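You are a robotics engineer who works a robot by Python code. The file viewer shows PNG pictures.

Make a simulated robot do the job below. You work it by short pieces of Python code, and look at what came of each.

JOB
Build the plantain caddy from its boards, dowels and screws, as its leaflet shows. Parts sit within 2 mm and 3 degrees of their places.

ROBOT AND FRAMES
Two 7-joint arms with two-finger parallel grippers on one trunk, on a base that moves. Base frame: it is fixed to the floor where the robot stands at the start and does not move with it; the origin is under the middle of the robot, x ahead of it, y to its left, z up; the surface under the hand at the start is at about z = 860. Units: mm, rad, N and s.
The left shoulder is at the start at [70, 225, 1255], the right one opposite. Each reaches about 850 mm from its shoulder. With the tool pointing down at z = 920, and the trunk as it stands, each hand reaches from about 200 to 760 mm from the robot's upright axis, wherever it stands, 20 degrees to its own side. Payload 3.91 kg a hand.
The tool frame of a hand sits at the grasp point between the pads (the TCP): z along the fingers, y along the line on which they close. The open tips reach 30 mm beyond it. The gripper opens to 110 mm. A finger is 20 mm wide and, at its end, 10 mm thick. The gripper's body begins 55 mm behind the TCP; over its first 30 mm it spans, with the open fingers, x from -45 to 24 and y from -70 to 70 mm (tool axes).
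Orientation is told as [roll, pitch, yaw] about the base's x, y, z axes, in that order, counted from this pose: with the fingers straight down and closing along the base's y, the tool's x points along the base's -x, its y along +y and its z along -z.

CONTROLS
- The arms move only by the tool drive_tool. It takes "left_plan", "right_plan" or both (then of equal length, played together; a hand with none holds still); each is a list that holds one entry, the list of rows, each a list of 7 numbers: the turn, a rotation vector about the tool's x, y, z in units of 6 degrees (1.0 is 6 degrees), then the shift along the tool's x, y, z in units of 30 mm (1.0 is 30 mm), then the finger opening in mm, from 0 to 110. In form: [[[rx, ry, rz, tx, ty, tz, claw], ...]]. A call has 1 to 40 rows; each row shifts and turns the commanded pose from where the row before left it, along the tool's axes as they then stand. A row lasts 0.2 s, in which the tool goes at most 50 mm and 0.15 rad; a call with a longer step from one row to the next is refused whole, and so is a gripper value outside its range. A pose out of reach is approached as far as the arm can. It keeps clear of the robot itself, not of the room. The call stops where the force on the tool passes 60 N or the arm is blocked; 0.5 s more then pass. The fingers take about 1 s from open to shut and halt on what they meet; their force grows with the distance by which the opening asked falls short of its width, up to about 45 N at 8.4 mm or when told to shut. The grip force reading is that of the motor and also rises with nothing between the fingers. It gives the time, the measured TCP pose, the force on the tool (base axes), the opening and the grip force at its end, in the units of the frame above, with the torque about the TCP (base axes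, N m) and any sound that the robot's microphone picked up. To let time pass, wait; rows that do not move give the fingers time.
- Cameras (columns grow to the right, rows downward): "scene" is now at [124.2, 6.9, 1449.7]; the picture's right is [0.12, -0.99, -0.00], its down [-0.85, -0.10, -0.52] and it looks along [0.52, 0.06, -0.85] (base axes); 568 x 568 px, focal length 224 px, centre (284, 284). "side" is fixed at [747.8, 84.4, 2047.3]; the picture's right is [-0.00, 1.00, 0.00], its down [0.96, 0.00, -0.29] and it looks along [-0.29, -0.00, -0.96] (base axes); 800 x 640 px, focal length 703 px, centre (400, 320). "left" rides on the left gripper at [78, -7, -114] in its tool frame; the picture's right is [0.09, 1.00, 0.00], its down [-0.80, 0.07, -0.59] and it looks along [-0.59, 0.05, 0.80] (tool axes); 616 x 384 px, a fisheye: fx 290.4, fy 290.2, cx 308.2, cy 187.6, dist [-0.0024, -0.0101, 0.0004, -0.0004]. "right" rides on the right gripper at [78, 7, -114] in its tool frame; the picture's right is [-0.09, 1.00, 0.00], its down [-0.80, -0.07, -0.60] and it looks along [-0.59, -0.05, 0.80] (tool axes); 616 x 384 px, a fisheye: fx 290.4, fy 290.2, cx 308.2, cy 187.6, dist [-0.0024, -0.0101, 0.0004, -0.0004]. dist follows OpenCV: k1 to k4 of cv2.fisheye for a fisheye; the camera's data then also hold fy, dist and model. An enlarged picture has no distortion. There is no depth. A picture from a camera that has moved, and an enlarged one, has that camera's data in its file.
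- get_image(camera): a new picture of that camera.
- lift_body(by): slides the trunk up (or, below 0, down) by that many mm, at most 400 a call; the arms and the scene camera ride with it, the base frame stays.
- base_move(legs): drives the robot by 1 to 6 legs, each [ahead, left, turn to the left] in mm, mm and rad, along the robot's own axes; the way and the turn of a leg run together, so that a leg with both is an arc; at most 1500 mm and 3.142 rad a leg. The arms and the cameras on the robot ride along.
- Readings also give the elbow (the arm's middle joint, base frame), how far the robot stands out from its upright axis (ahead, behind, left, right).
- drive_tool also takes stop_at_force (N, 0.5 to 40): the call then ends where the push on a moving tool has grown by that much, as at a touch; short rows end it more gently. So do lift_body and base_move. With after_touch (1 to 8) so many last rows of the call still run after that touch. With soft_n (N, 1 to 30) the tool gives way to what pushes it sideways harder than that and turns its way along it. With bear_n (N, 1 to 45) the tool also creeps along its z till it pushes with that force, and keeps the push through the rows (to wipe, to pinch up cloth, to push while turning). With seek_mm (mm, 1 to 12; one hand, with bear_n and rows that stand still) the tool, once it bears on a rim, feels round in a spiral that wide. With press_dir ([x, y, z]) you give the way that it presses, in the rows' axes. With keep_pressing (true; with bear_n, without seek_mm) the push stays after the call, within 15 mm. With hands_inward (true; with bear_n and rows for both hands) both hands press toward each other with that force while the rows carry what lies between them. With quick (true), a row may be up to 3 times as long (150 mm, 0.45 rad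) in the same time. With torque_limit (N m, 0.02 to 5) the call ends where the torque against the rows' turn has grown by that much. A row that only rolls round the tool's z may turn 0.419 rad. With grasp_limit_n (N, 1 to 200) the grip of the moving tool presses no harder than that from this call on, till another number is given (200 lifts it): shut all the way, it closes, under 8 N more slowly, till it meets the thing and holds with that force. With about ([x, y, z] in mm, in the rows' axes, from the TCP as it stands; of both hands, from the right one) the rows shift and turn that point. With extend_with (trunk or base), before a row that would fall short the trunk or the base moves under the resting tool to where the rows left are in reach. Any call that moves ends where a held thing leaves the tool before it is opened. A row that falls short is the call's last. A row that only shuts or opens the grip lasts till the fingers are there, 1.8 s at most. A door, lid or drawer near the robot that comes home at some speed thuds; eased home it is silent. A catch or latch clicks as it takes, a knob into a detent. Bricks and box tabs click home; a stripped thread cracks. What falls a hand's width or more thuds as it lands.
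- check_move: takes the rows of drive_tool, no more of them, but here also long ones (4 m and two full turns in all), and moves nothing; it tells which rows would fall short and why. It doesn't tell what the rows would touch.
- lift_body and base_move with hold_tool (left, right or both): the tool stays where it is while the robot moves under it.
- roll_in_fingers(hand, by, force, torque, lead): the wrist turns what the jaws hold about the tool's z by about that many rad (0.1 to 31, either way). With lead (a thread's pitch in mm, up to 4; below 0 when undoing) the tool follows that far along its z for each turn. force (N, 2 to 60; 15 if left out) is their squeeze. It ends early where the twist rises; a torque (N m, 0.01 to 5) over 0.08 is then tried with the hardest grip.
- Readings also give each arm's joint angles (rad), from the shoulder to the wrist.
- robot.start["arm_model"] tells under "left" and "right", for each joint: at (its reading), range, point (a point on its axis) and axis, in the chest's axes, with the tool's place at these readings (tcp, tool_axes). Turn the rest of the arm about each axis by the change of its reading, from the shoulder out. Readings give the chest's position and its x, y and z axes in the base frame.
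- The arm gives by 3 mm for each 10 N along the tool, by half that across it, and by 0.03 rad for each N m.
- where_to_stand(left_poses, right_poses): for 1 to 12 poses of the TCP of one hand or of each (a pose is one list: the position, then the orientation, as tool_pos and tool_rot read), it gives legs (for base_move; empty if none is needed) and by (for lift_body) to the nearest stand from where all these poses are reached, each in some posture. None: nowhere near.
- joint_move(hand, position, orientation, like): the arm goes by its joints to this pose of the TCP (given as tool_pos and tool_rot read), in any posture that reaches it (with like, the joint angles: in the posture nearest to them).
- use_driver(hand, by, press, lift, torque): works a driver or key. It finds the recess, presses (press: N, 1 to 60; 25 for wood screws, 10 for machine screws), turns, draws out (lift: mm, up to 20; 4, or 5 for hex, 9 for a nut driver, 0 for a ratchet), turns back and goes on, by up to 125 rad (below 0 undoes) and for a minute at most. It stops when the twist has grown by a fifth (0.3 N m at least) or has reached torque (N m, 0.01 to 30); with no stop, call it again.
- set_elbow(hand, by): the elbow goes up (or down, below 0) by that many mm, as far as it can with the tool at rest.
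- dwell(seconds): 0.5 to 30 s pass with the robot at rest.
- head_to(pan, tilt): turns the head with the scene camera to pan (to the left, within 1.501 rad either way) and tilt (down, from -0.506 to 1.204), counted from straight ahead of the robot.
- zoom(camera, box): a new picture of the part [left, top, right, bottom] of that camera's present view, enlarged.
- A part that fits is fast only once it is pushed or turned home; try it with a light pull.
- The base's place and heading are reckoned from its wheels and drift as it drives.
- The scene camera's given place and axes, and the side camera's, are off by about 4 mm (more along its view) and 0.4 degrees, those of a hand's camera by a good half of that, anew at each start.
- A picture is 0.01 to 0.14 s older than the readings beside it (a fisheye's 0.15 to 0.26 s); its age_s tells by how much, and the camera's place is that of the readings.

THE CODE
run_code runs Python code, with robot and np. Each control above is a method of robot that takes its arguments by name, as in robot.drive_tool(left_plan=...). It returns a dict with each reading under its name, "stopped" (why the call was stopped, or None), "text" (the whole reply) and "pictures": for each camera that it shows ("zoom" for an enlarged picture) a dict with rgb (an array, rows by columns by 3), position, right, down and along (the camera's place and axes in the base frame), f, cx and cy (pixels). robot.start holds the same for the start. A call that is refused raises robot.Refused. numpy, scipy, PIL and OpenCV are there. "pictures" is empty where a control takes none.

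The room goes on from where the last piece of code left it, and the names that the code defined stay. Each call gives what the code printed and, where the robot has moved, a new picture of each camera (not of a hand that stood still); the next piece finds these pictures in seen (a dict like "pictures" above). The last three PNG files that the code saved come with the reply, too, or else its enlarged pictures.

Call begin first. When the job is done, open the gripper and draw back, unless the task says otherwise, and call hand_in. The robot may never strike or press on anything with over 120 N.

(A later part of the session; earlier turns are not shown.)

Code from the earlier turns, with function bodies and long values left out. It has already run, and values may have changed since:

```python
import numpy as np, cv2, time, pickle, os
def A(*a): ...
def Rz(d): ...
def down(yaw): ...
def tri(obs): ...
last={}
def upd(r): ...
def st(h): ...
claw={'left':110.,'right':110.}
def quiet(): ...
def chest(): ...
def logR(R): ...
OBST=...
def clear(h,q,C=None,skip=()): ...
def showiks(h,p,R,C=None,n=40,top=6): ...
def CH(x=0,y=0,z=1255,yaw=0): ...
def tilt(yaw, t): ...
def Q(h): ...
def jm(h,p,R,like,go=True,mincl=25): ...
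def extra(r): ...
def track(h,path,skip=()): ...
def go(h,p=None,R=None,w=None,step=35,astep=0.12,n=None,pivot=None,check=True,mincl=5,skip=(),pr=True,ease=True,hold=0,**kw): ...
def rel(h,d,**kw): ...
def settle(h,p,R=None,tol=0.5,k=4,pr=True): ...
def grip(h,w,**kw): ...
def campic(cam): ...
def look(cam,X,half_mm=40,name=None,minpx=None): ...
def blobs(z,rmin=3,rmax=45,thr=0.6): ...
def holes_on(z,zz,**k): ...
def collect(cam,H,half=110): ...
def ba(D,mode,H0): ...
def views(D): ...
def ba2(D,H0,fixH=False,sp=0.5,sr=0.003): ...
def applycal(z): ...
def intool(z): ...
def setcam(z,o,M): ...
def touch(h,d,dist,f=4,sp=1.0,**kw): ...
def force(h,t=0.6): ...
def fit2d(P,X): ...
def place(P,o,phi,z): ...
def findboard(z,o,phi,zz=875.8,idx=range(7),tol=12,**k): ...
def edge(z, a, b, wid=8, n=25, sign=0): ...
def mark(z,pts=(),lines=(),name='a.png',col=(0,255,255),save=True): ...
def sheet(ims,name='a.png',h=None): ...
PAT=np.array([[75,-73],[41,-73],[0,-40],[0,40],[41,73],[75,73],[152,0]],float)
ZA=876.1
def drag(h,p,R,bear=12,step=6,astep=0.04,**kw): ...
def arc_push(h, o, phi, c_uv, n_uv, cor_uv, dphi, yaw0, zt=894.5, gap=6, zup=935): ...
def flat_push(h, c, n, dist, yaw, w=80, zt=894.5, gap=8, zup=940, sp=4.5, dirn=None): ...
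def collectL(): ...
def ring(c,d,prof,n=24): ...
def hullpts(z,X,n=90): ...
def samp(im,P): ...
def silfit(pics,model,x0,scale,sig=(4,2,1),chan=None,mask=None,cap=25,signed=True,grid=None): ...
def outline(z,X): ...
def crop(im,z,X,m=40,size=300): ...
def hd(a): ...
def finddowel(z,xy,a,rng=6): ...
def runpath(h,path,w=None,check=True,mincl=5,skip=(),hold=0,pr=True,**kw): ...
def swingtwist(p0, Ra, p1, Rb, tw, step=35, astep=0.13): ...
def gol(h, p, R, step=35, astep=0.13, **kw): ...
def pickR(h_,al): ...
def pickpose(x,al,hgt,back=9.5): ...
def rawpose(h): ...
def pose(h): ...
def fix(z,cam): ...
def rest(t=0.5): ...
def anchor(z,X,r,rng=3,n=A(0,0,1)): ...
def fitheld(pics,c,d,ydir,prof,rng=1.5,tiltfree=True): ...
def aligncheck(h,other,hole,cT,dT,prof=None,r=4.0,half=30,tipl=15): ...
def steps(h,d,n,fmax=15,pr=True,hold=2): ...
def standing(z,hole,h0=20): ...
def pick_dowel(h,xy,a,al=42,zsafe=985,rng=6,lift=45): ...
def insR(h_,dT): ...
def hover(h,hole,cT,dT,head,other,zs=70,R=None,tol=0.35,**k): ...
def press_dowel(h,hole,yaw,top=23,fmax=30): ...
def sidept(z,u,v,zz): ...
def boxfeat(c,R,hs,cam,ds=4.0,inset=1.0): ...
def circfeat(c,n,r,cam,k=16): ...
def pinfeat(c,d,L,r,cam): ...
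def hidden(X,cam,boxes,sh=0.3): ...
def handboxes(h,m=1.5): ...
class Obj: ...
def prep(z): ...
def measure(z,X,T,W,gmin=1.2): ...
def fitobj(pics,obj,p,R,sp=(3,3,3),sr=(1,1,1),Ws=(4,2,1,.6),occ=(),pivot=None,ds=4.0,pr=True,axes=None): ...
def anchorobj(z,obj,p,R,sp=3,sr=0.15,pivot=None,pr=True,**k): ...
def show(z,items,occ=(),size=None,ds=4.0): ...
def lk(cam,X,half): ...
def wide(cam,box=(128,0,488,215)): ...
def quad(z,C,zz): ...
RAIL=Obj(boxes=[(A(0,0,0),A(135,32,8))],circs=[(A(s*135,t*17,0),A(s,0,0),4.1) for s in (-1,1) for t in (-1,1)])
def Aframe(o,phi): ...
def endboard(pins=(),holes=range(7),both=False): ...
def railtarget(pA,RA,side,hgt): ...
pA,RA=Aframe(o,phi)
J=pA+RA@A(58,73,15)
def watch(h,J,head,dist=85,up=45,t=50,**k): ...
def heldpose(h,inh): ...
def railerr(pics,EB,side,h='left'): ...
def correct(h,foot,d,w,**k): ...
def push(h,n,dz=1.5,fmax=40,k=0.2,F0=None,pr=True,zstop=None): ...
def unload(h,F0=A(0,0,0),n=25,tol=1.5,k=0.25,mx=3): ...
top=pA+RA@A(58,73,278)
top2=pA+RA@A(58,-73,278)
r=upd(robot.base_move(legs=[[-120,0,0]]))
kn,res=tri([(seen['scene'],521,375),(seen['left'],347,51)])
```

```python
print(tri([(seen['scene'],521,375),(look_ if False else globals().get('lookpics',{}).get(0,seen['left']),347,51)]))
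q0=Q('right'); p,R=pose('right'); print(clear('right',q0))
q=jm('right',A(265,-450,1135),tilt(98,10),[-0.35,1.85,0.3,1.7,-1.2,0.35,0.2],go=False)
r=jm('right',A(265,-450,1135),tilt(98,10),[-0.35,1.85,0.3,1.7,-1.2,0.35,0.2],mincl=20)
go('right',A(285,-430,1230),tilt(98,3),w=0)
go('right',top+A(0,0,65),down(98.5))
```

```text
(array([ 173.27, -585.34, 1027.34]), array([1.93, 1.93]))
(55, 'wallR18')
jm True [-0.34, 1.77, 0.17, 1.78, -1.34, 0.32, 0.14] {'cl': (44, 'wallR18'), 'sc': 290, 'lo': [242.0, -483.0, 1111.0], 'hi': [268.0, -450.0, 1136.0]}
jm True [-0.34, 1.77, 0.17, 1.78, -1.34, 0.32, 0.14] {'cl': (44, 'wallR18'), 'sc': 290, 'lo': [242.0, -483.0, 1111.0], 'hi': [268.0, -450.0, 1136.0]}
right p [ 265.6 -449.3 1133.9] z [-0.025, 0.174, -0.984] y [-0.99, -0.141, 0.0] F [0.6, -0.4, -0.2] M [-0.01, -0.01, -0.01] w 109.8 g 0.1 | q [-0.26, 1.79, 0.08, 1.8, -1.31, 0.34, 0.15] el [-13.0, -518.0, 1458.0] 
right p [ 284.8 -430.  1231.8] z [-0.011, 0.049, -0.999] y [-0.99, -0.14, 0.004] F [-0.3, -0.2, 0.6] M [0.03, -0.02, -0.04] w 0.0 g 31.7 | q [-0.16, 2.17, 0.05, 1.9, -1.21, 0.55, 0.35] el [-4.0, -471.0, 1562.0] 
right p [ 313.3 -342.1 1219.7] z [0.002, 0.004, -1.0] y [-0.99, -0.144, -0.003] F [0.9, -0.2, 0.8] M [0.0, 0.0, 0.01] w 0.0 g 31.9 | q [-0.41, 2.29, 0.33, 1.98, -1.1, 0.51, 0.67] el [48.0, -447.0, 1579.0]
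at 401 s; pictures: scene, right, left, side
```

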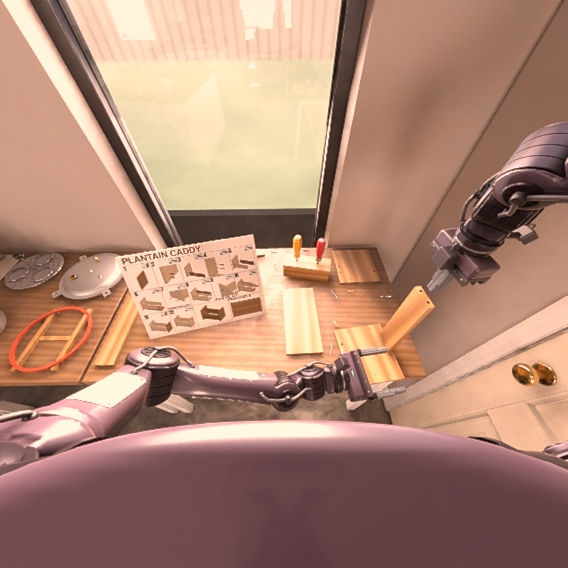

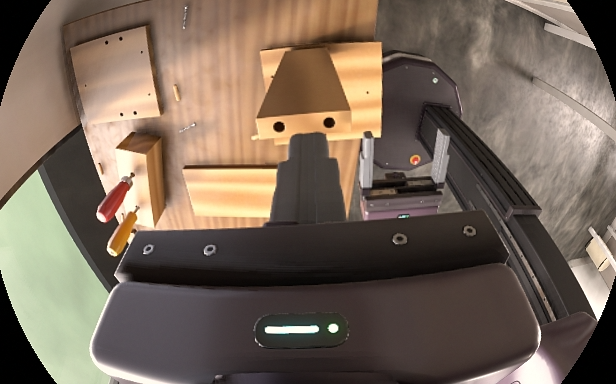

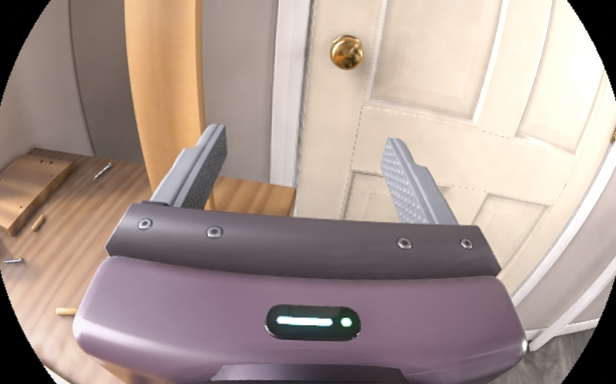

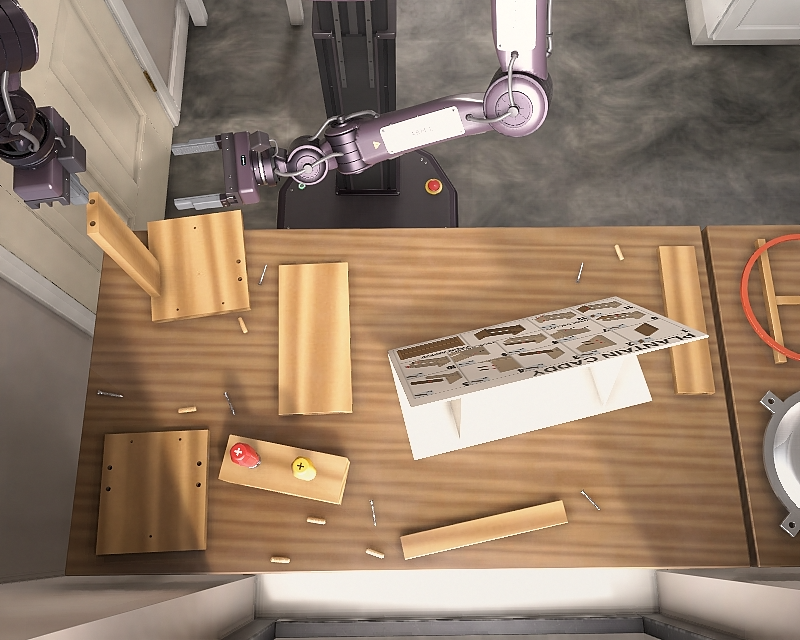

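```python
go('left',A(275,-215,960),tilt(-75,65)@Rz(180),w=110,pr=False,hold=1); rest()
z=lk('right',top,40); hs=holes_on(z,top[2],rmin=8,rmax=50); print(hs)
hs=hs[np.linalg.norm(hs[:,:2]-top[:2],axis=1)<25]; tc=hs[:,:3].mean(0); print(tc,np.linalg.norm(hs[0,:2]-hs[1,:2]))
go('right',tc+A(0,0,34),down(98.5),step=12,hold=1)
_=push('right',26,dz=2,fmax=50,k=0.15)
rest(); zl=lk('left',J,55); sheet([z,zl],h=500)
```

```text
[[ 300.29 -344.99 1154.1     8.14  423.75  317.05]
 [ 333.87 -339.99 1154.1     8.13  179.22  338.04]]
[ 317.08 -342.49 1154.1 ] 33.94566594588853
right p [ 316.7 -344.4 1186.9] z [-0.001, -0.002, -1.0] y [-0.988, -0.154, 0.001] F [-0.1, 0.0, 0.6] M [0.0, -0.01, 0.0] w 0.0 g 32.4 | q [-0.5, 2.29, 0.32, 1.98, -1.04, 0.45, 0.68] el [66.0, -446.0, 1566.0] 
0 [ 317.6 -341.5 1185.5] [ 0.5  0.2 -0.8] [0.01, -0.01, 0.01]
1 [ 317.1 -343.3 1183.1] [-0.2  0.  -0.3] [0.01, -0.01, 0.0]
2 [ 317.2 -343.2 1183.1] [-1.2  0.5  5.7] [0.05, 0.02, 0.01]
3 [ 317.1 -343.  1183.1] [-0.5  0.3  9. ] [0.03, 0.04, 0.0]
4 [ 317.1 -342.8 1183. ] [-1.5 -1.9 14.5] [-0.01, 0.05, -0.01]
5 [ 317.1 -343.  1183. ] [-1.4 -1.  18.1] [-0.02, 0.1, -0.01]
6 [ 317.9 -342.7 1182.7] [-0.9 -1.7 23.6] [-0.02, 0.1, -0.01]
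7 [ 318.2 -342.6 1182.7] [-3.  -2.2 26.7] [-0.03, 0.1, 0.01]
8 [ 318.3 -342.8 1182.7] [-2.2 -1.4 31.2] [0.02, 0.08, 0.01]
9 [ 317.9 -342.7 1182.6] [-0.9 -1.5 34.4] [0.0, 0.13, -0.02]
10 [ 317.8 -342.5 1182.6] [-1.2 -2.3 38.9] [-0.01, 0.08, -0.04]
11 [ 318.  -342.5 1182.2] [-1.7 -2.  44.6] [-0.02, 0.36, 0.02]
12 [ 318.1 -342.8 1181.7] [-1.6 -1.8 43.1] [0.01, 0.13, 0.03]
13 [ 318.6 -343.3 1182. ] [-3.1 -3.2 50.9] [0.01, 0.42, 0.05]
at 416 s; pictures: scene, right, left, side, a.png
```

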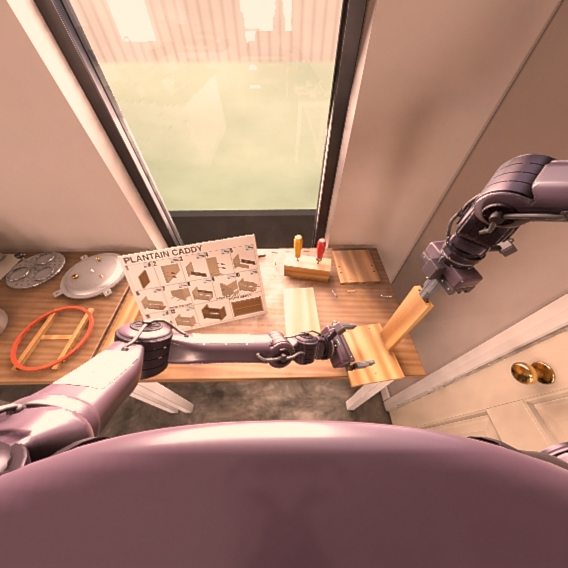

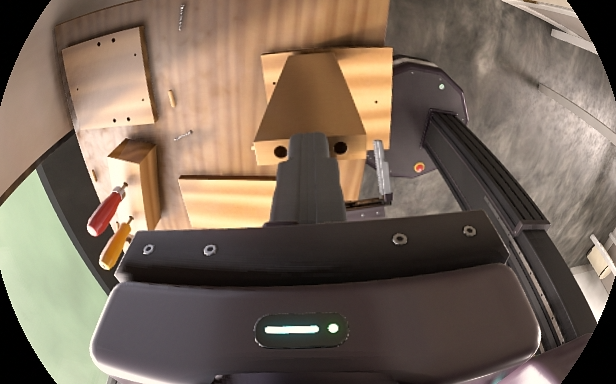

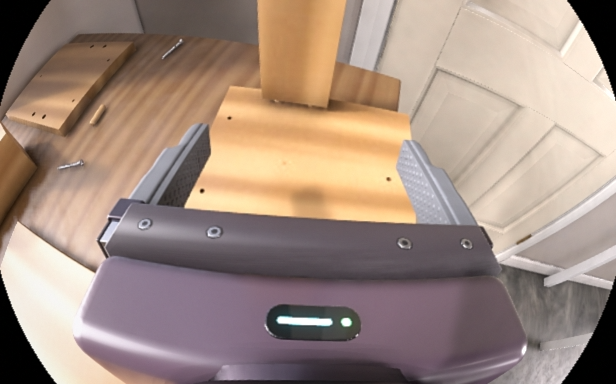

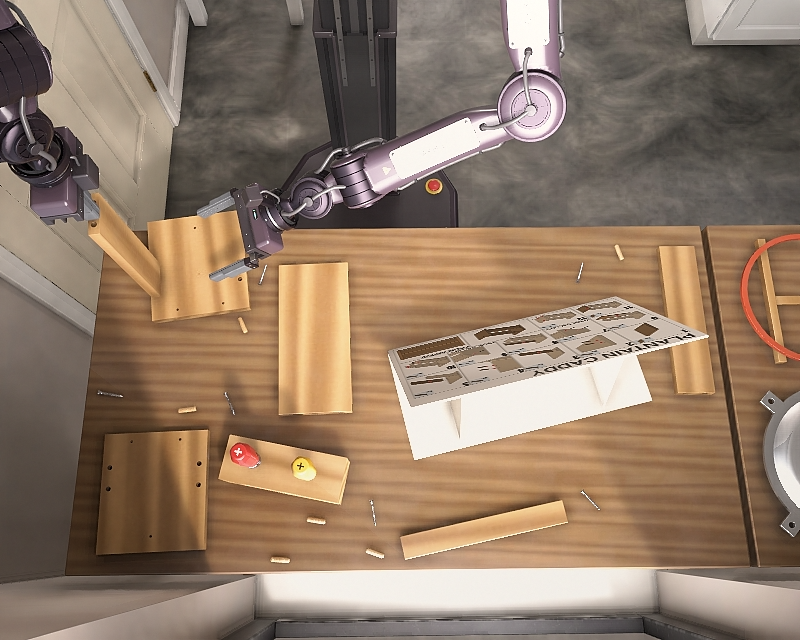

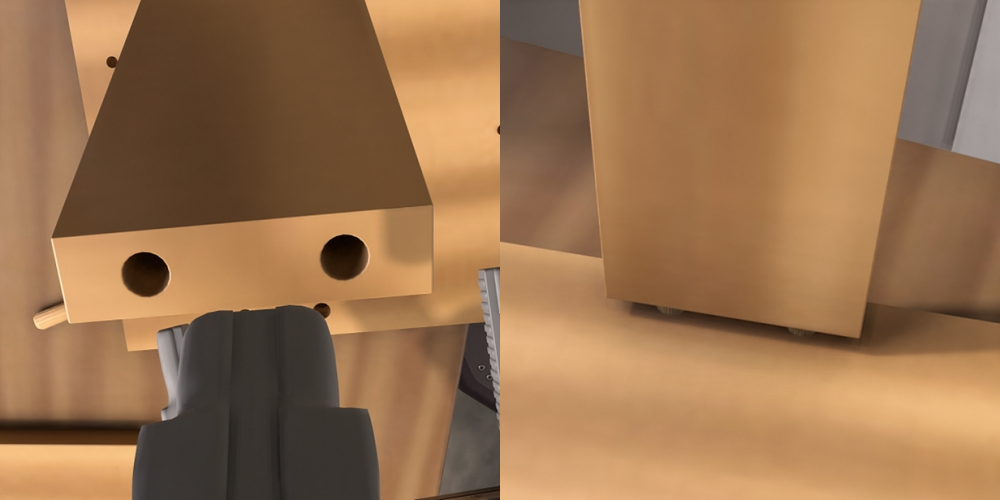

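```python
z=wide('left'); pt,Rt_=railtarget(pA,RA,1,7)
EB0=endboard(holes=(0,1,2,3,6))
pA,RA=fitobj([z],EB0,pA,RA,sp=(3,3,.3),sr=(.05,.05,.6),occ=RAIL.wboxes(pt,Rt_)); print(pA); pA[2]=ZA
phi=np.degrees(np.arctan2(RA[1,0],RA[0,0])); o=pA[:2]; pA,RA=Aframe(o,phi); print(phi); J=pA+RA@A(58,73,15)
g=(pA+RA@A(58,73,0))*0.45+tc*0.55; g[2]=1030; Rg=tilt(phi+90,90)@Rz(180)
go('left',g-Rg[:,2]*85,Rg,w=90,pr=False); go('left',g-Rg[:,2]*4,Rg,step=15,hold=1); rest()
z=wide('left'); pt,Rt_=railtarget(pA,RA,1,7); p1,R1=fitobj([z],RAIL,pt,Rt_,sp=(3,3,.1),sr=(.3,.3,.3)); p,R=pose('left'); print(R.T@(p1-p))
rel('left',R[:,1]*(R[:,1]@(p1-p)),pr=False,hold=1)
grip('left',70); grip('left',40); rest(); st('left'); st('right'); quiet()
```

```text
fit n [95] in 0.51 d [ 1.16  0.53 -0.02] rot [ 0.    0.02 -0.12] sd [0.12 0.16 0.15] [0.05 0.05 0.06]
[ 362.67 -261.18  876.08]
-171.64875254048005
left p [ 315.  -339.1 1030.4] z [0.141, -0.99, 0.007] y [-0.99, -0.141, 0.001] F [0.7, -0.5, -0.4] M [-0.02, 0.03, 0.03] w 89.6 g 0.0 | q [0.76, -0.24, -1.67, 0.74, 0.22, 0.48, -2.24] el [145.0, 137.0, 1190.0] 
fit n [59] in 0.98 d [ 1.49  1.25 -0.  ] rot [ 0.01  0.01 -0.  ] sd [0.06 0.2  0.1 ] [0.15 0.05 0.3 ]
[-11.81  -1.4    2.42]
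left p [ 317.6 -338.2 1030.7] z [0.143, -0.99, -0.0] y [-0.99, -0.143, 0.001] F [3.4, 0.5, 1.1] M [0.03, 0.05, -0.16] w 63.7 g 45.3 | q [0.76, -0.23, -1.67, 0.75, 0.22, 0.47, -2.23] el [148.0, 135.0, 1189.0] 
right p [ 318.5 -343.5 1181.6] z [0.01, -0.001, -1.0] y [-0.988, -0.152, -0.01] F [-3.4, -1.9, 47.2] M [0.05, 0.15, 0.1] w 0.0 g 32.0 | q [-0.53, 2.29, 0.32, 1.96, -1.02, 0.43, 0.67] el [68.0, -445.0, 1562.0]
at 424 s; pictures: scene, left, side, q.png
```

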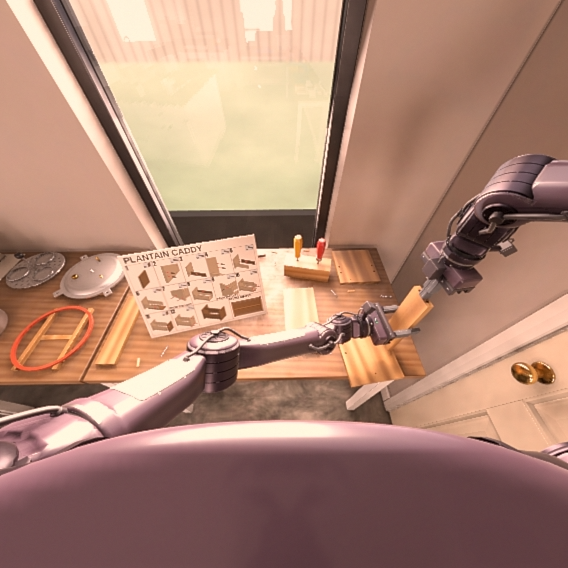

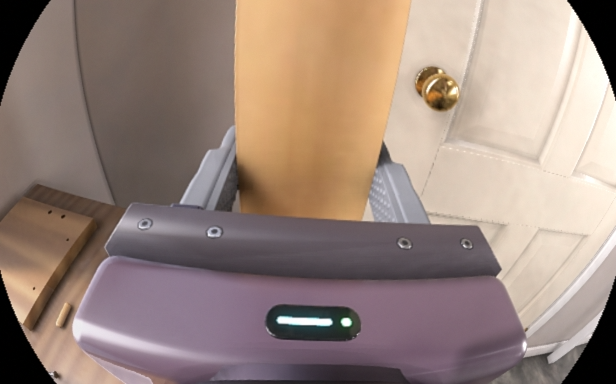

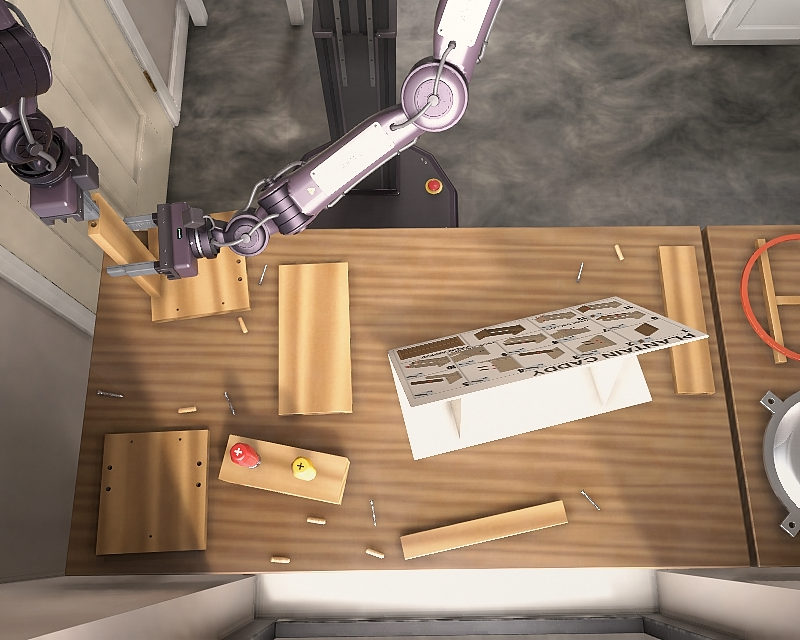

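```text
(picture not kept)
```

```python
def row(h,d,w=(0,0,0)):
    p,R=rawpose(h); return [float(x) for x in list(R.T@np.array(w,float)/np.radians(6))+list(R.T@np.array(d,float)/30)]+[claw[h]]
def both(L,Rr,**kw):
    r=robot.drive_tool(left_plan=[L],right_plan=[Rr],**kw); upd(r); extra(r); claw['left']=L[-1][6]; claw['right']=Rr[-1][6]; return r
def zrow(h): return [0,0,0,0,0,0,claw[h]]
def push2(Ft,n,Rref,k=0.15,dz=1.8,pr=True,zh='right',zstop=0,kz=0.3):
    for i in range(n):
        rows={}; done=True
        for h in ('left','right'):
            F=np.array(last[h+'_force']); d=np.r_[F[:2]*(np.abs(F[:2])>1.5)*k,-np.clip((Ft[h]-F[2])*kz,-dz*1.5,dz)]
            if abs(Ft[h]-F[2])>2.5: done=False
            w=logR(Rref[h]@rawpose(h)[1].T)*0.6 if h in Rref else np.zeros(3)
            if np.linalg.norm(w)<0.003: w=w*0
            rows[h]=[row(h,d,w),zrow(h),zrow(h)]
        if done and i>0: break
        both(rows['left'],rows['right'])
        if pr: print(i,'L',last['left_tool_pos'][2],last['left_force'],'R',last['right_tool_pos'][2],last['right_force'],'sum %.0f'%(last['left_force'][2]+last['right_force'][2]))
        if last['stopped'] or last[zh+'_tool_pos'][2]<zstop: break
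Rref={'left':pose('left')[1]}
push2({'left':36,'right':51},26,Rref)
```

```text
0 L 1030.6 [2.7, 0.3, 0.6] R 1181.5 [-2.2, -1.8, 50.3] sum 51
1 L 1030.6 [2.5, -0.9, 0.9] R 1181.5 [-2.2, -2.2, 50.3] sum 51
2 L 1030.6 [3.5, -1.0, 0.3] R 1180.9 [-2.7, -0.2, 52.8] sum 53
3 L 1030.5 [2.8, 1.4, 0.9] R 1180.8 [-1.9, -1.2, 50.9] sum 52
4 L 1030.5 [2.9, 0.3, 0.6] R 1180.8 [-1.6, -1.7, 50.3] sum 51
5 L 1030.5 [1.9, 0.7, 0.0] R 1180.4 [-0.1, -0.7, 50.3] sum 50
6 L 1030.4 [2.7, 0.7, 0.8] R 1180.4 [-0.9, -1.2, 52.0] sum 53
7 L 1030.4 [3.5, 0.1, 1.0] R 1180.3 [-0.2, -0.5, 47.5] sum 48
8 L 1030.4 [2.2, -1.1, -0.2] R 1180.3 [-1.7, 0.2, 52.2] sum 52
9 L 1030.3 [2.6, -1.1, -0.2] R 1180.3 [-0.4, 0.1, 51.7] sum 52
10 L 1030.3 [3.2, -1.1, 0.0] R 1180.2 [-1.0, 0.9, 51.4] sum 51
11 L 1030.3 [2.3, 0.1, 0.8] R 1180.2 [0.0, 1.8, 47.8] sum 49
12 L 1030.3 [2.1, 0.4, -0.3] R 1180.2 [-0.3, 0.3, 52.0] sum 52
13 L 1030.2 [3.5, -0.8, 0.5] R 1180.2 [-1.4, 0.3, 50.7] sum 51
14 L 1030.2 [3.2, -1.0, -0.3] R 1180.1 [-1.1, -0.3, 51.2] sum 51
15 L 1030.2 [3.5, -1.4, -0.7] R 1180.1 [-1.2, -0.1, 49.2] sum 48
16 L 1030.2 [3.8, 0.3, -0.2] R 1180.1 [0.7, -2.7, 53.2] sum 53
17 L 1030.2 [3.5, -1.2, 0.3] R 1180.1 [-0.3, -0.2, 50.6] sum 51
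18 L 1030.1 [2.4, -1.0, 0.8] R 1180.1 [-1.0, -0.6, 50.6] sum 51
19 L 1030.1 [3.9, -0.6, 0.3] R 1180.0 [-0.6, -0.4, 50.2] sum 50
20 L 1030.1 [2.6, -0.8, -0.2] R 1180.0 [-0.7, 0.0, 53.4] sum 53
21 L 1030.1 [2.7, -0.3, -0.1] R 1180.0 [-1.9, -0.8, 50.9] sum 51
22 L 1030.1 [2.8, 1.1, 1.7] R 1180.0 [-1.0, 0.6, 48.0] sum 50
23 L 1030.0 [3.5, -2.3, 0.6] R 1179.9 [-2.3, 0.6, 54.3] sum 55
24 L 1030.0 [4.5, -1.5, 0.0] R 1179.9 [-0.4, -0.3, 51.7] sum 52
25 L 1030.0 [2.7, -0.4, 1.4] R 1179.9 [-0.2, -0.3, 51.1] sum 52
at 442 s; pictures: scene, left, side
```

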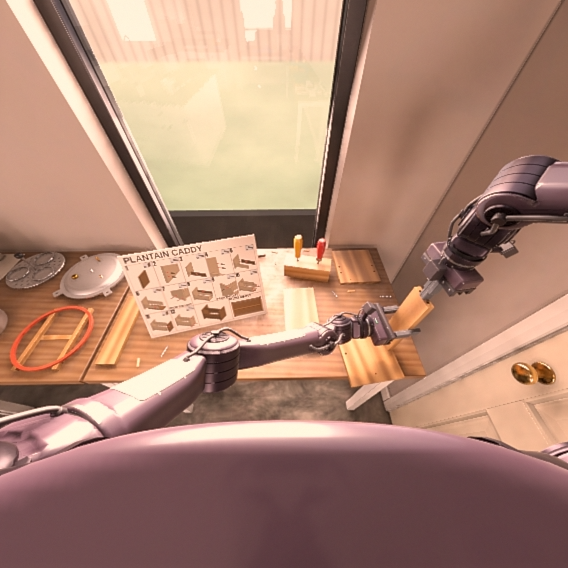

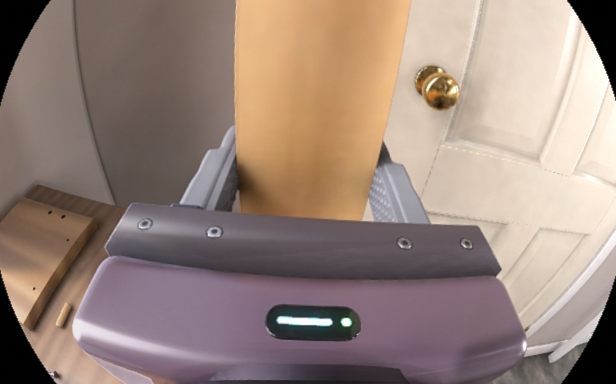

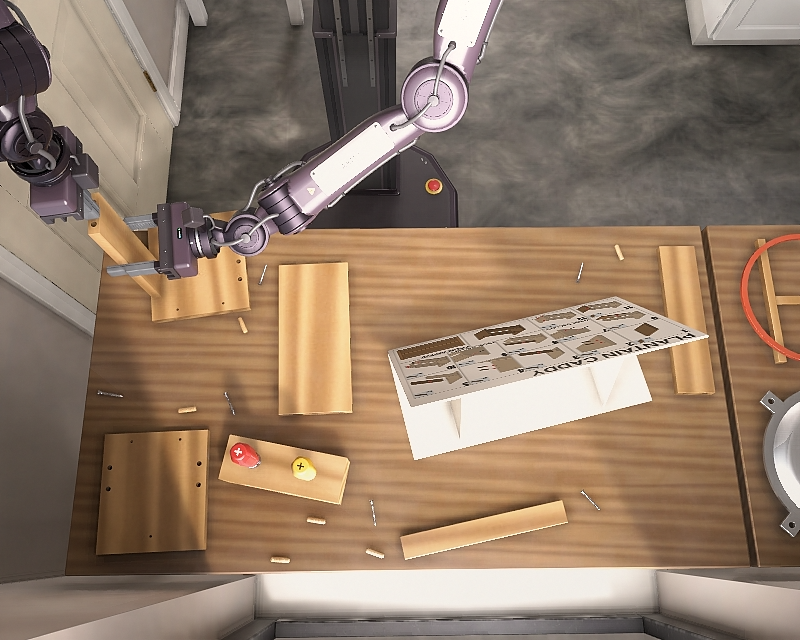

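```python
print(last['text'])
for d in ([0,0,-5],[0,0,0],[0,0,10],[0,0,40]):
    print(d,robot.check_move(left_plan=[[row('left',d)]])['text'])
print(row('left',[0,0,-1.8]))
quiet()
```

```text
clock: 441.7
left_tool_pos: [316.3, -339.6, 1030.0]
left_tool_rot: [-0.789, 1.569, 0.926]
left_force: [2.7, -0.4, 1.4]
left_mean force: [2.43, -0.88, 0.41]
left_moment: [0.07, -0.2, 0.16]
left_gripper_width: 63.7
left_grasp_force: 45.1
left_joint angles: [0.763, -0.234, -1.674, 0.754, 0.223, 0.468, -2.238]
left_elbow: [145.8, 135.3, 1188.2]
right_tool_pos: [315.9, -343.4, 1179.9]
right_tool_rot: [-0.012, 0.002, 1.725]
right_force: [-0.2, -0.3, 51.1]
right_mean force: [-0.05, -0.3, 49.93]
right_moment: [0.02, 0.35, -0.04]
right_gripper_width: 0.0
right_grasp_force: 31.9
right_joint angles: [-0.52, 2.281, 0.316, 1.967, -1.021, 0.422, 0.668]
right_elbow: [63.0, -445.5, 1564.8]
left joints allow a turn about the tool's z of: [0.175, 0.0]
right joints allow a turn about the tool's z of: [2.443, -3.84]
trunk travel left (down, up): [-893.0, 47.0]
robot x, y, heading: [-117.0, -0.5, -0.006]
stands out: [495.0, 265.0, 293.0, 527.0]
chest position: [-121.0, 2.6, 1398.7]
chest axes: [[1.0, 0.0002, 0.0003], [-0.0002, 1.0, -0.0011], [-0.0003, 0.0011, 1.0]]
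head pan, tilt: [0.0, 0.902]
[0, 0, -5] left hand would fall short: row 1 (row 1: the arm would meet the robot's body; short by 5.0 mm and 0.0 rad; the last pose is in reach with the trunk moved by -50.0 mm; with extend_with the robot looks for a place from which the rows are in reach)
[0, 0, 0] every row is in reach
[0, 0, 10] every row is in reach
[0, 0, 40] every row is in reach
[0.0, 0.0, 0.0, -0.059999903196327406, 7.648565745115633e-05, 7.593665481367197e-05, 40]
at 442 s; pictures: scene, side, q.png
```

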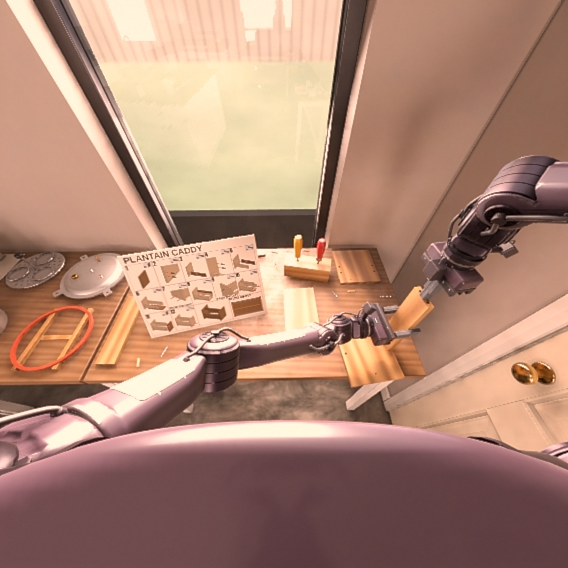

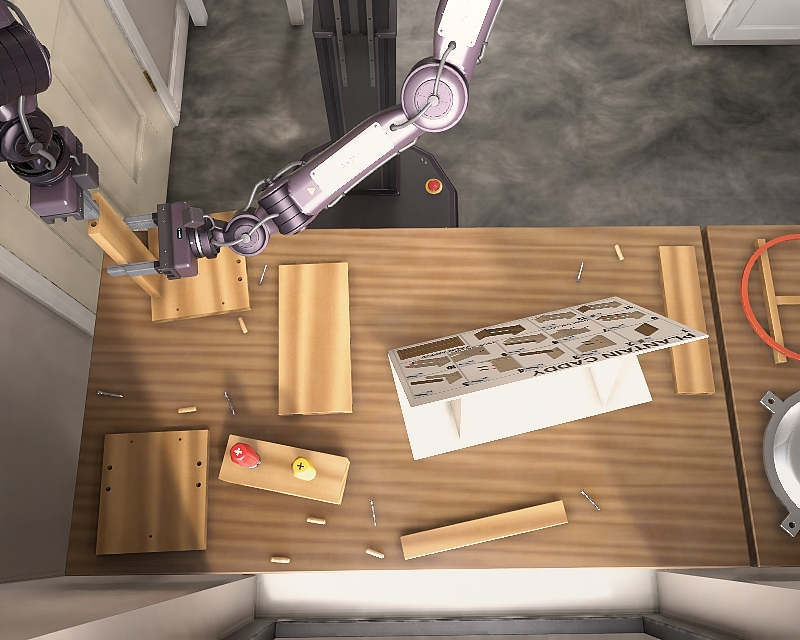

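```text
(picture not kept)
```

```python
grip('left',84); rel('left',[0,0,72],step=15,hold=1)
print(robot.check_move(left_plan=[[row('left',[0,0,-40])]])['text'])
rest(); z=wide('left'); pt,Rt_=railtarget(pA,RA,1,5); p1,R1=fitobj([z],RAIL,pt,Rt_,sp=(3,3,2),sr=(.3,.3,.3)); p,R=pose('left'); print(R.T@(p1-p))
rel('left',R[:,1]*(R[:,1]@(p1-p)),pr=False,hold=1)
grip('left',70); grip('left',40); rest(); st('left')
Rref={'left':pose('left')[1]}
push2({'left':36,'right':51},22,Rref)
```

```text
left p [ 314.3 -337.9 1102.4] z [0.144, -0.99, -0.001] y [-0.99, -0.144, 0.007] F [-0.4, -0.3, 0.8] M [-0.01, -0.01, 0.02] w 83.5 g 0.1 | q [0.88, -0.1, -1.64, 1.08, 0.17, 0.26, -2.19] el [176.0, 174.0, 1208.0] 
every row is in reach
fit n [66] in 0.76 d [ 0.35 -0.42 -0.89] rot [-0.11 -0.13  0.  ] sd [0.21 0.5  0.07] [0.24 0.11 0.28]
[-86.47  -2.03   4.28]
left p [ 317.  -337.8 1101.7] z [0.139, -0.99, 0.001] y [-0.99, -0.139, 0.009] F [-2.1, 0.4, 0.6] M [0.03, -0.02, 0.0] w 63.7 g 45.2 | q [0.88, -0.11, -1.64, 1.07, 0.17, 0.28, -2.19] el [177.0, 174.0, 1207.0] 
0 L 1101.6 [-2.2, 0.5, 2.0] R 1180.1 [1.7, -1.7, 50.0] sum 52
1 L 1101.6 [-1.8, 1.2, 6.3] R 1180.0 [1.0, -0.7, 48.8] sum 55
2 L 1100.7 [-1.6, 1.6, 8.3] R 1179.6 [0.1, -1.7, 49.7] sum 58
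3 L 1100.4 [0.2, -0.2, 10.7] R 1179.8 [1.4, -0.5, 50.3] sum 61
4 L 1100.2 [-0.8, 1.3, 10.9] R 1179.6 [1.5, -0.7, 49.0] sum 60
5 L 1100.6 [-0.2, 1.6, 13.3] R 1178.5 [1.8, -0.3, 49.8] sum 63
6 L 1100.2 [-1.6, 1.3, 16.5] R 1178.2 [1.8, -2.4, 49.5] sum 66
7 L 1097.4 [-0.5, 0.7, 19.7] R 1178.5 [1.4, -1.9, 48.9] sum 69
8 L 1097.1 [0.3, 0.5, 20.1] R 1178.2 [1.1, -1.6, 49.6] sum 70
9 L 1097.9 [0.0, 1.7, 23.5] R 1177.8 [2.0, -1.3, 48.8] sum 72
10 L 1097.6 [1.2, 1.5, 25.1] R 1176.6 [1.2, -2.3, 49.8] sum 75
11 L 1097.4 [-0.7, 0.2, 26.9] R 1176.4 [1.5, -1.6, 48.6] sum 76
12 L 1095.8 [-0.1, 2.1, 29.7] R 1174.9 [2.1, -1.6, 48.9] sum 79
13 L 1095.5 [1.0, 0.0, 31.2] R 1174.6 [2.4, -0.4, 48.1] sum 79
14 L 1096.2 [1.5, 1.3, 33.3] R 1174.7 [3.4, -0.6, 49.6] sum 83
15 L 1096.1 [2.6, 0.3, 36.1] R 1174.7 [2.8, -1.0, 49.4] sum 86
at 459 s; pictures: scene, right, left, side, 626_zoom.png
```

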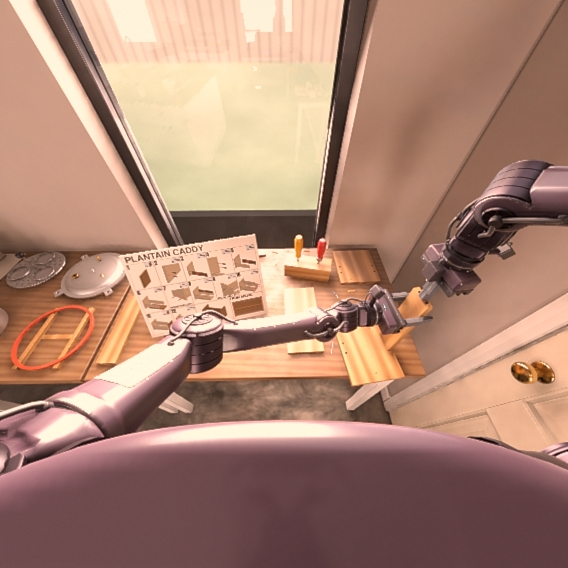

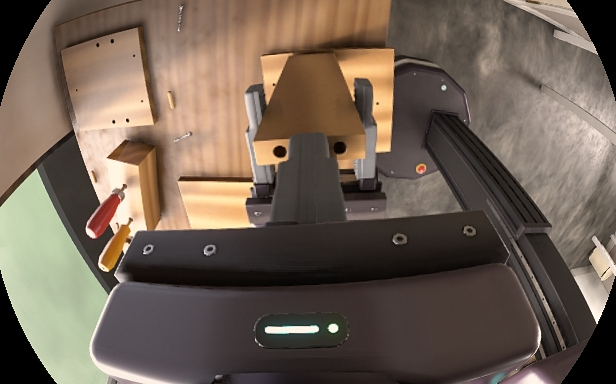

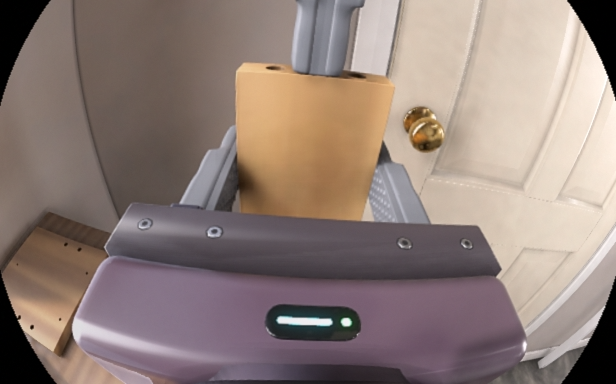

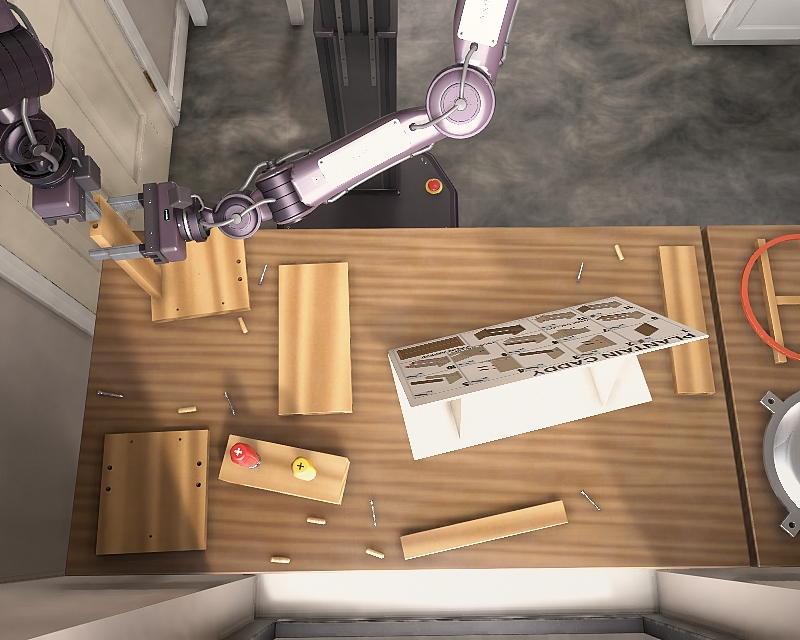

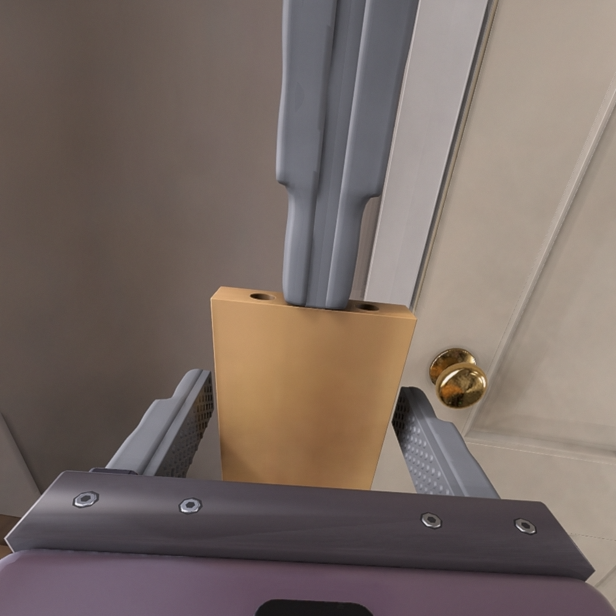

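```python
push2({'left':0,'right':0},20,Rref,pr=False,dz=2.5); st('left'); st('right')
grip('left',90); rel('right',[0,0,40],pr=False); p,R=pose('left'); rel('left',-R[:,2]*110,step=15,pr=False)
go('left',A(285,-200,945),tilt(-77,80)@Rz(180),w=110,hold=1); rest()
zl=lk('left',J-A(0,0,10),55); pt,Rt_=railtarget(pA,RA,1,0)
zz=anchorobj(zl,EB0,pA,RA,pivot=J,occ=RAIL.wboxes(pt,Rt_),ds=3)
p1,R1=fitobj([zz],RAIL,pt,Rt_,sp=(.2,.2,3),sr=(.6,.6,.3),pivot=pt-A(0,0,135),occ=EB0.wboxes(pA,RA),ds=3)
sheet([zl])
```

```text
left p [ 315.7 -338.5 1096.7] z [0.136, -0.991, 0.002] y [-0.99, -0.136, 0.024] F [1.6, 1.2, -0.8] M [-0.09, -0.59, 0.02] w 63.7 g 45.3 | q [0.87, -0.09, -1.65, 1.1, 0.17, 0.28, -2.18] el [175.0, 180.0, 1205.0] 
right p [ 316.1 -347.7 1176.1] z [-0.002, -0.002, -1.0] y [-0.988, -0.153, 0.002] F [0.7, -0.8, 1.8] M [0.04, 0.04, 0.01] w 0.0 g 31.9 | q [-0.52, 2.28, 0.31, 1.98, -1.03, 0.42, 0.67] el [66.0, -447.0, 1562.0] 
left p [ 286.1 -201.9  946.1] z [0.223, -0.961, -0.166] y [-0.974, -0.227, 0.005] F [0.1, 0.6, -0.2] M [0.05, -0.01, -0.03] w 110.1 g 0.2 | q [0.7, 0.21, -1.77, 1.21, 0.28, 0.29, -2.32] el [140.0, 269.0, 1167.0] 
fit n [15] in 1.00 d [-0.03  0.24  0.01] rot [-0.  0. -0.] sd [2.97 0.52 1.49] [0.15 0.15 0.07]
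fit n [29] in 0.41 d [-0.46 -0.08 -1.3 ] rot [ 0.51 -2.97  0.07] sd [0.19 0.2  0.27] [0.47 0.2  0.3 ]
at 473 s; pictures: scene, right, left, side, a.png
```

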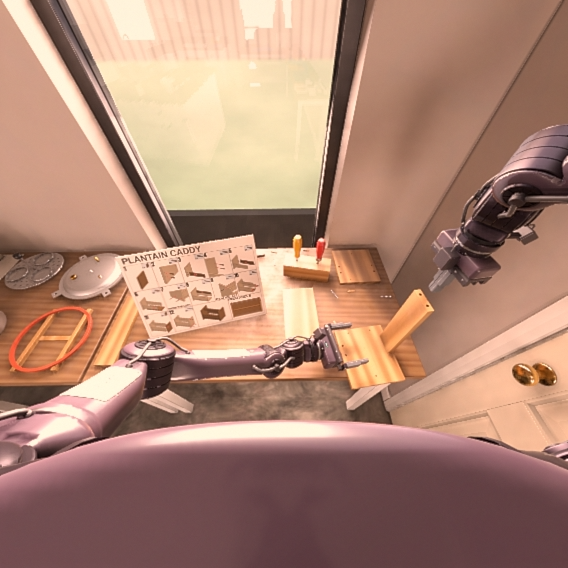

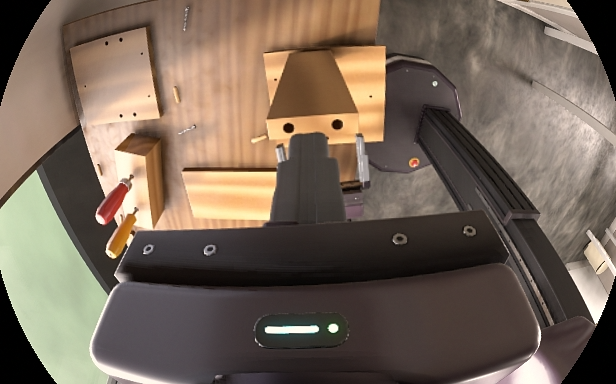

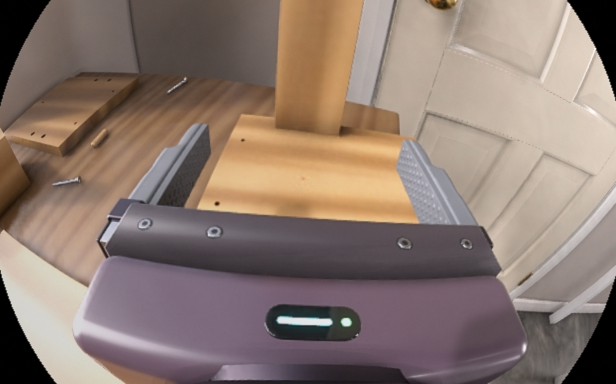

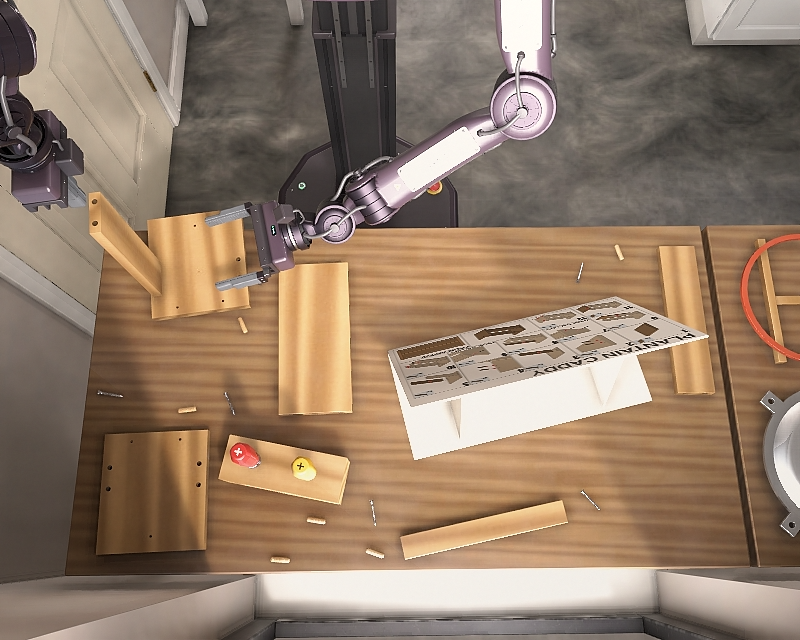

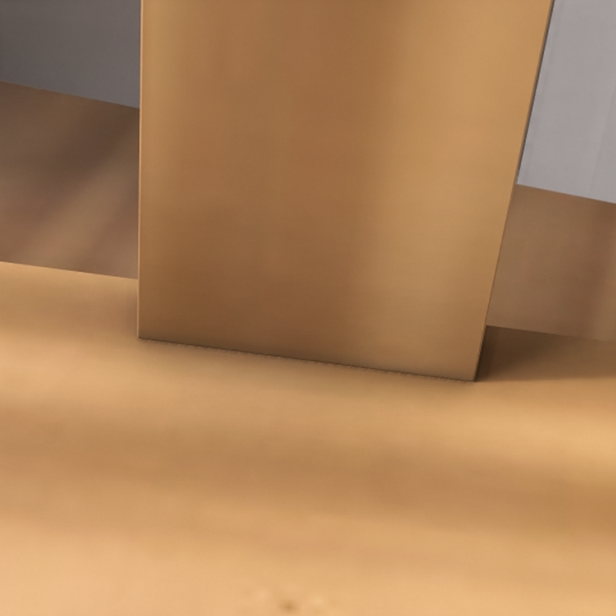

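```python
go('left',A(270,-60,985),tilt(-80,65)@Rz(180),pr=False)
go('right',A(330,-240,1225),down(60),w=110,pr=False)
go('right',A(340,-215,1060),down(15),hold=1); rest()
z=wide('right'); o,phi=findboard(z,o,phi,ZA,idx=[0,1,2,3,6]); pA,RA=Aframe(o,phi); HA=place(PAT,o,phi,ZA)
def setrails(sides):
    for s in (1,-1):
        OBST.pop('rail%d'%s,None)
        if s in sides: pt,Rt_=railtarget(pA,RA,s,0); OBST['rail%d'%s]=(pt,Rt_,A(135,32,8))
setrails([1])
zd=look('right',A(394,-189,864),35); x,s,im=finddowel(zd,(394,-189),24); print(x,s)
print('to edge',RA.T@(np.r_[x[:2],0]-hd(x[2])*9-pA))
p,R=pickpose(x,42,1,9); _=showiks('right',p,R,top=3)
sheet([show(z,[(EB0,pA,RA),(RAIL,*railtarget(pA,RA,1,0))]),im])
```

```text
right p [ 340.3 -215.4 1060.6] z [0.0, -0.004, -1.0] y [-0.258, 0.966, -0.004] F [-0.3, -0.5, -1.0] M [0.0, -0.06, -0.01] w 110.2 g 0.1 | q [-1.13, 2.5, 0.72, 1.87, -0.94, 0.17, 2.44] el [183.0, -394.0, 1487.0] 
board [ 358.76 -261.73] -171.46 err 0.29 [0, 1, 2, 3, 6]
[ 394.01 -187.34   26.  ] 0.7035976648330688
to edge [ -37.32  -65.63 -876.1 ]
  q [-0.03, 0.66, -0.48, 1.63, -0.35, -0.45, -2.49] mg 0.51 el [-39.0, -401.0, 1157.0] (28, 'rail111') 173
  q [0.13, 0.82, -0.77, 1.63, -0.25, -0.41, -2.29] mg 0.71 el [-8.0, -433.0, 1187.0] (23, 'rail111') 179
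  q [0.3, 0.9, -1.02, 1.64, -0.17, -0.39, -2.15] mg 0.85 el [19.0, -448.0, 1212.0] (21, 'rail111') 183
at 480 s; pictures: scene, right, left, side, a.png
```

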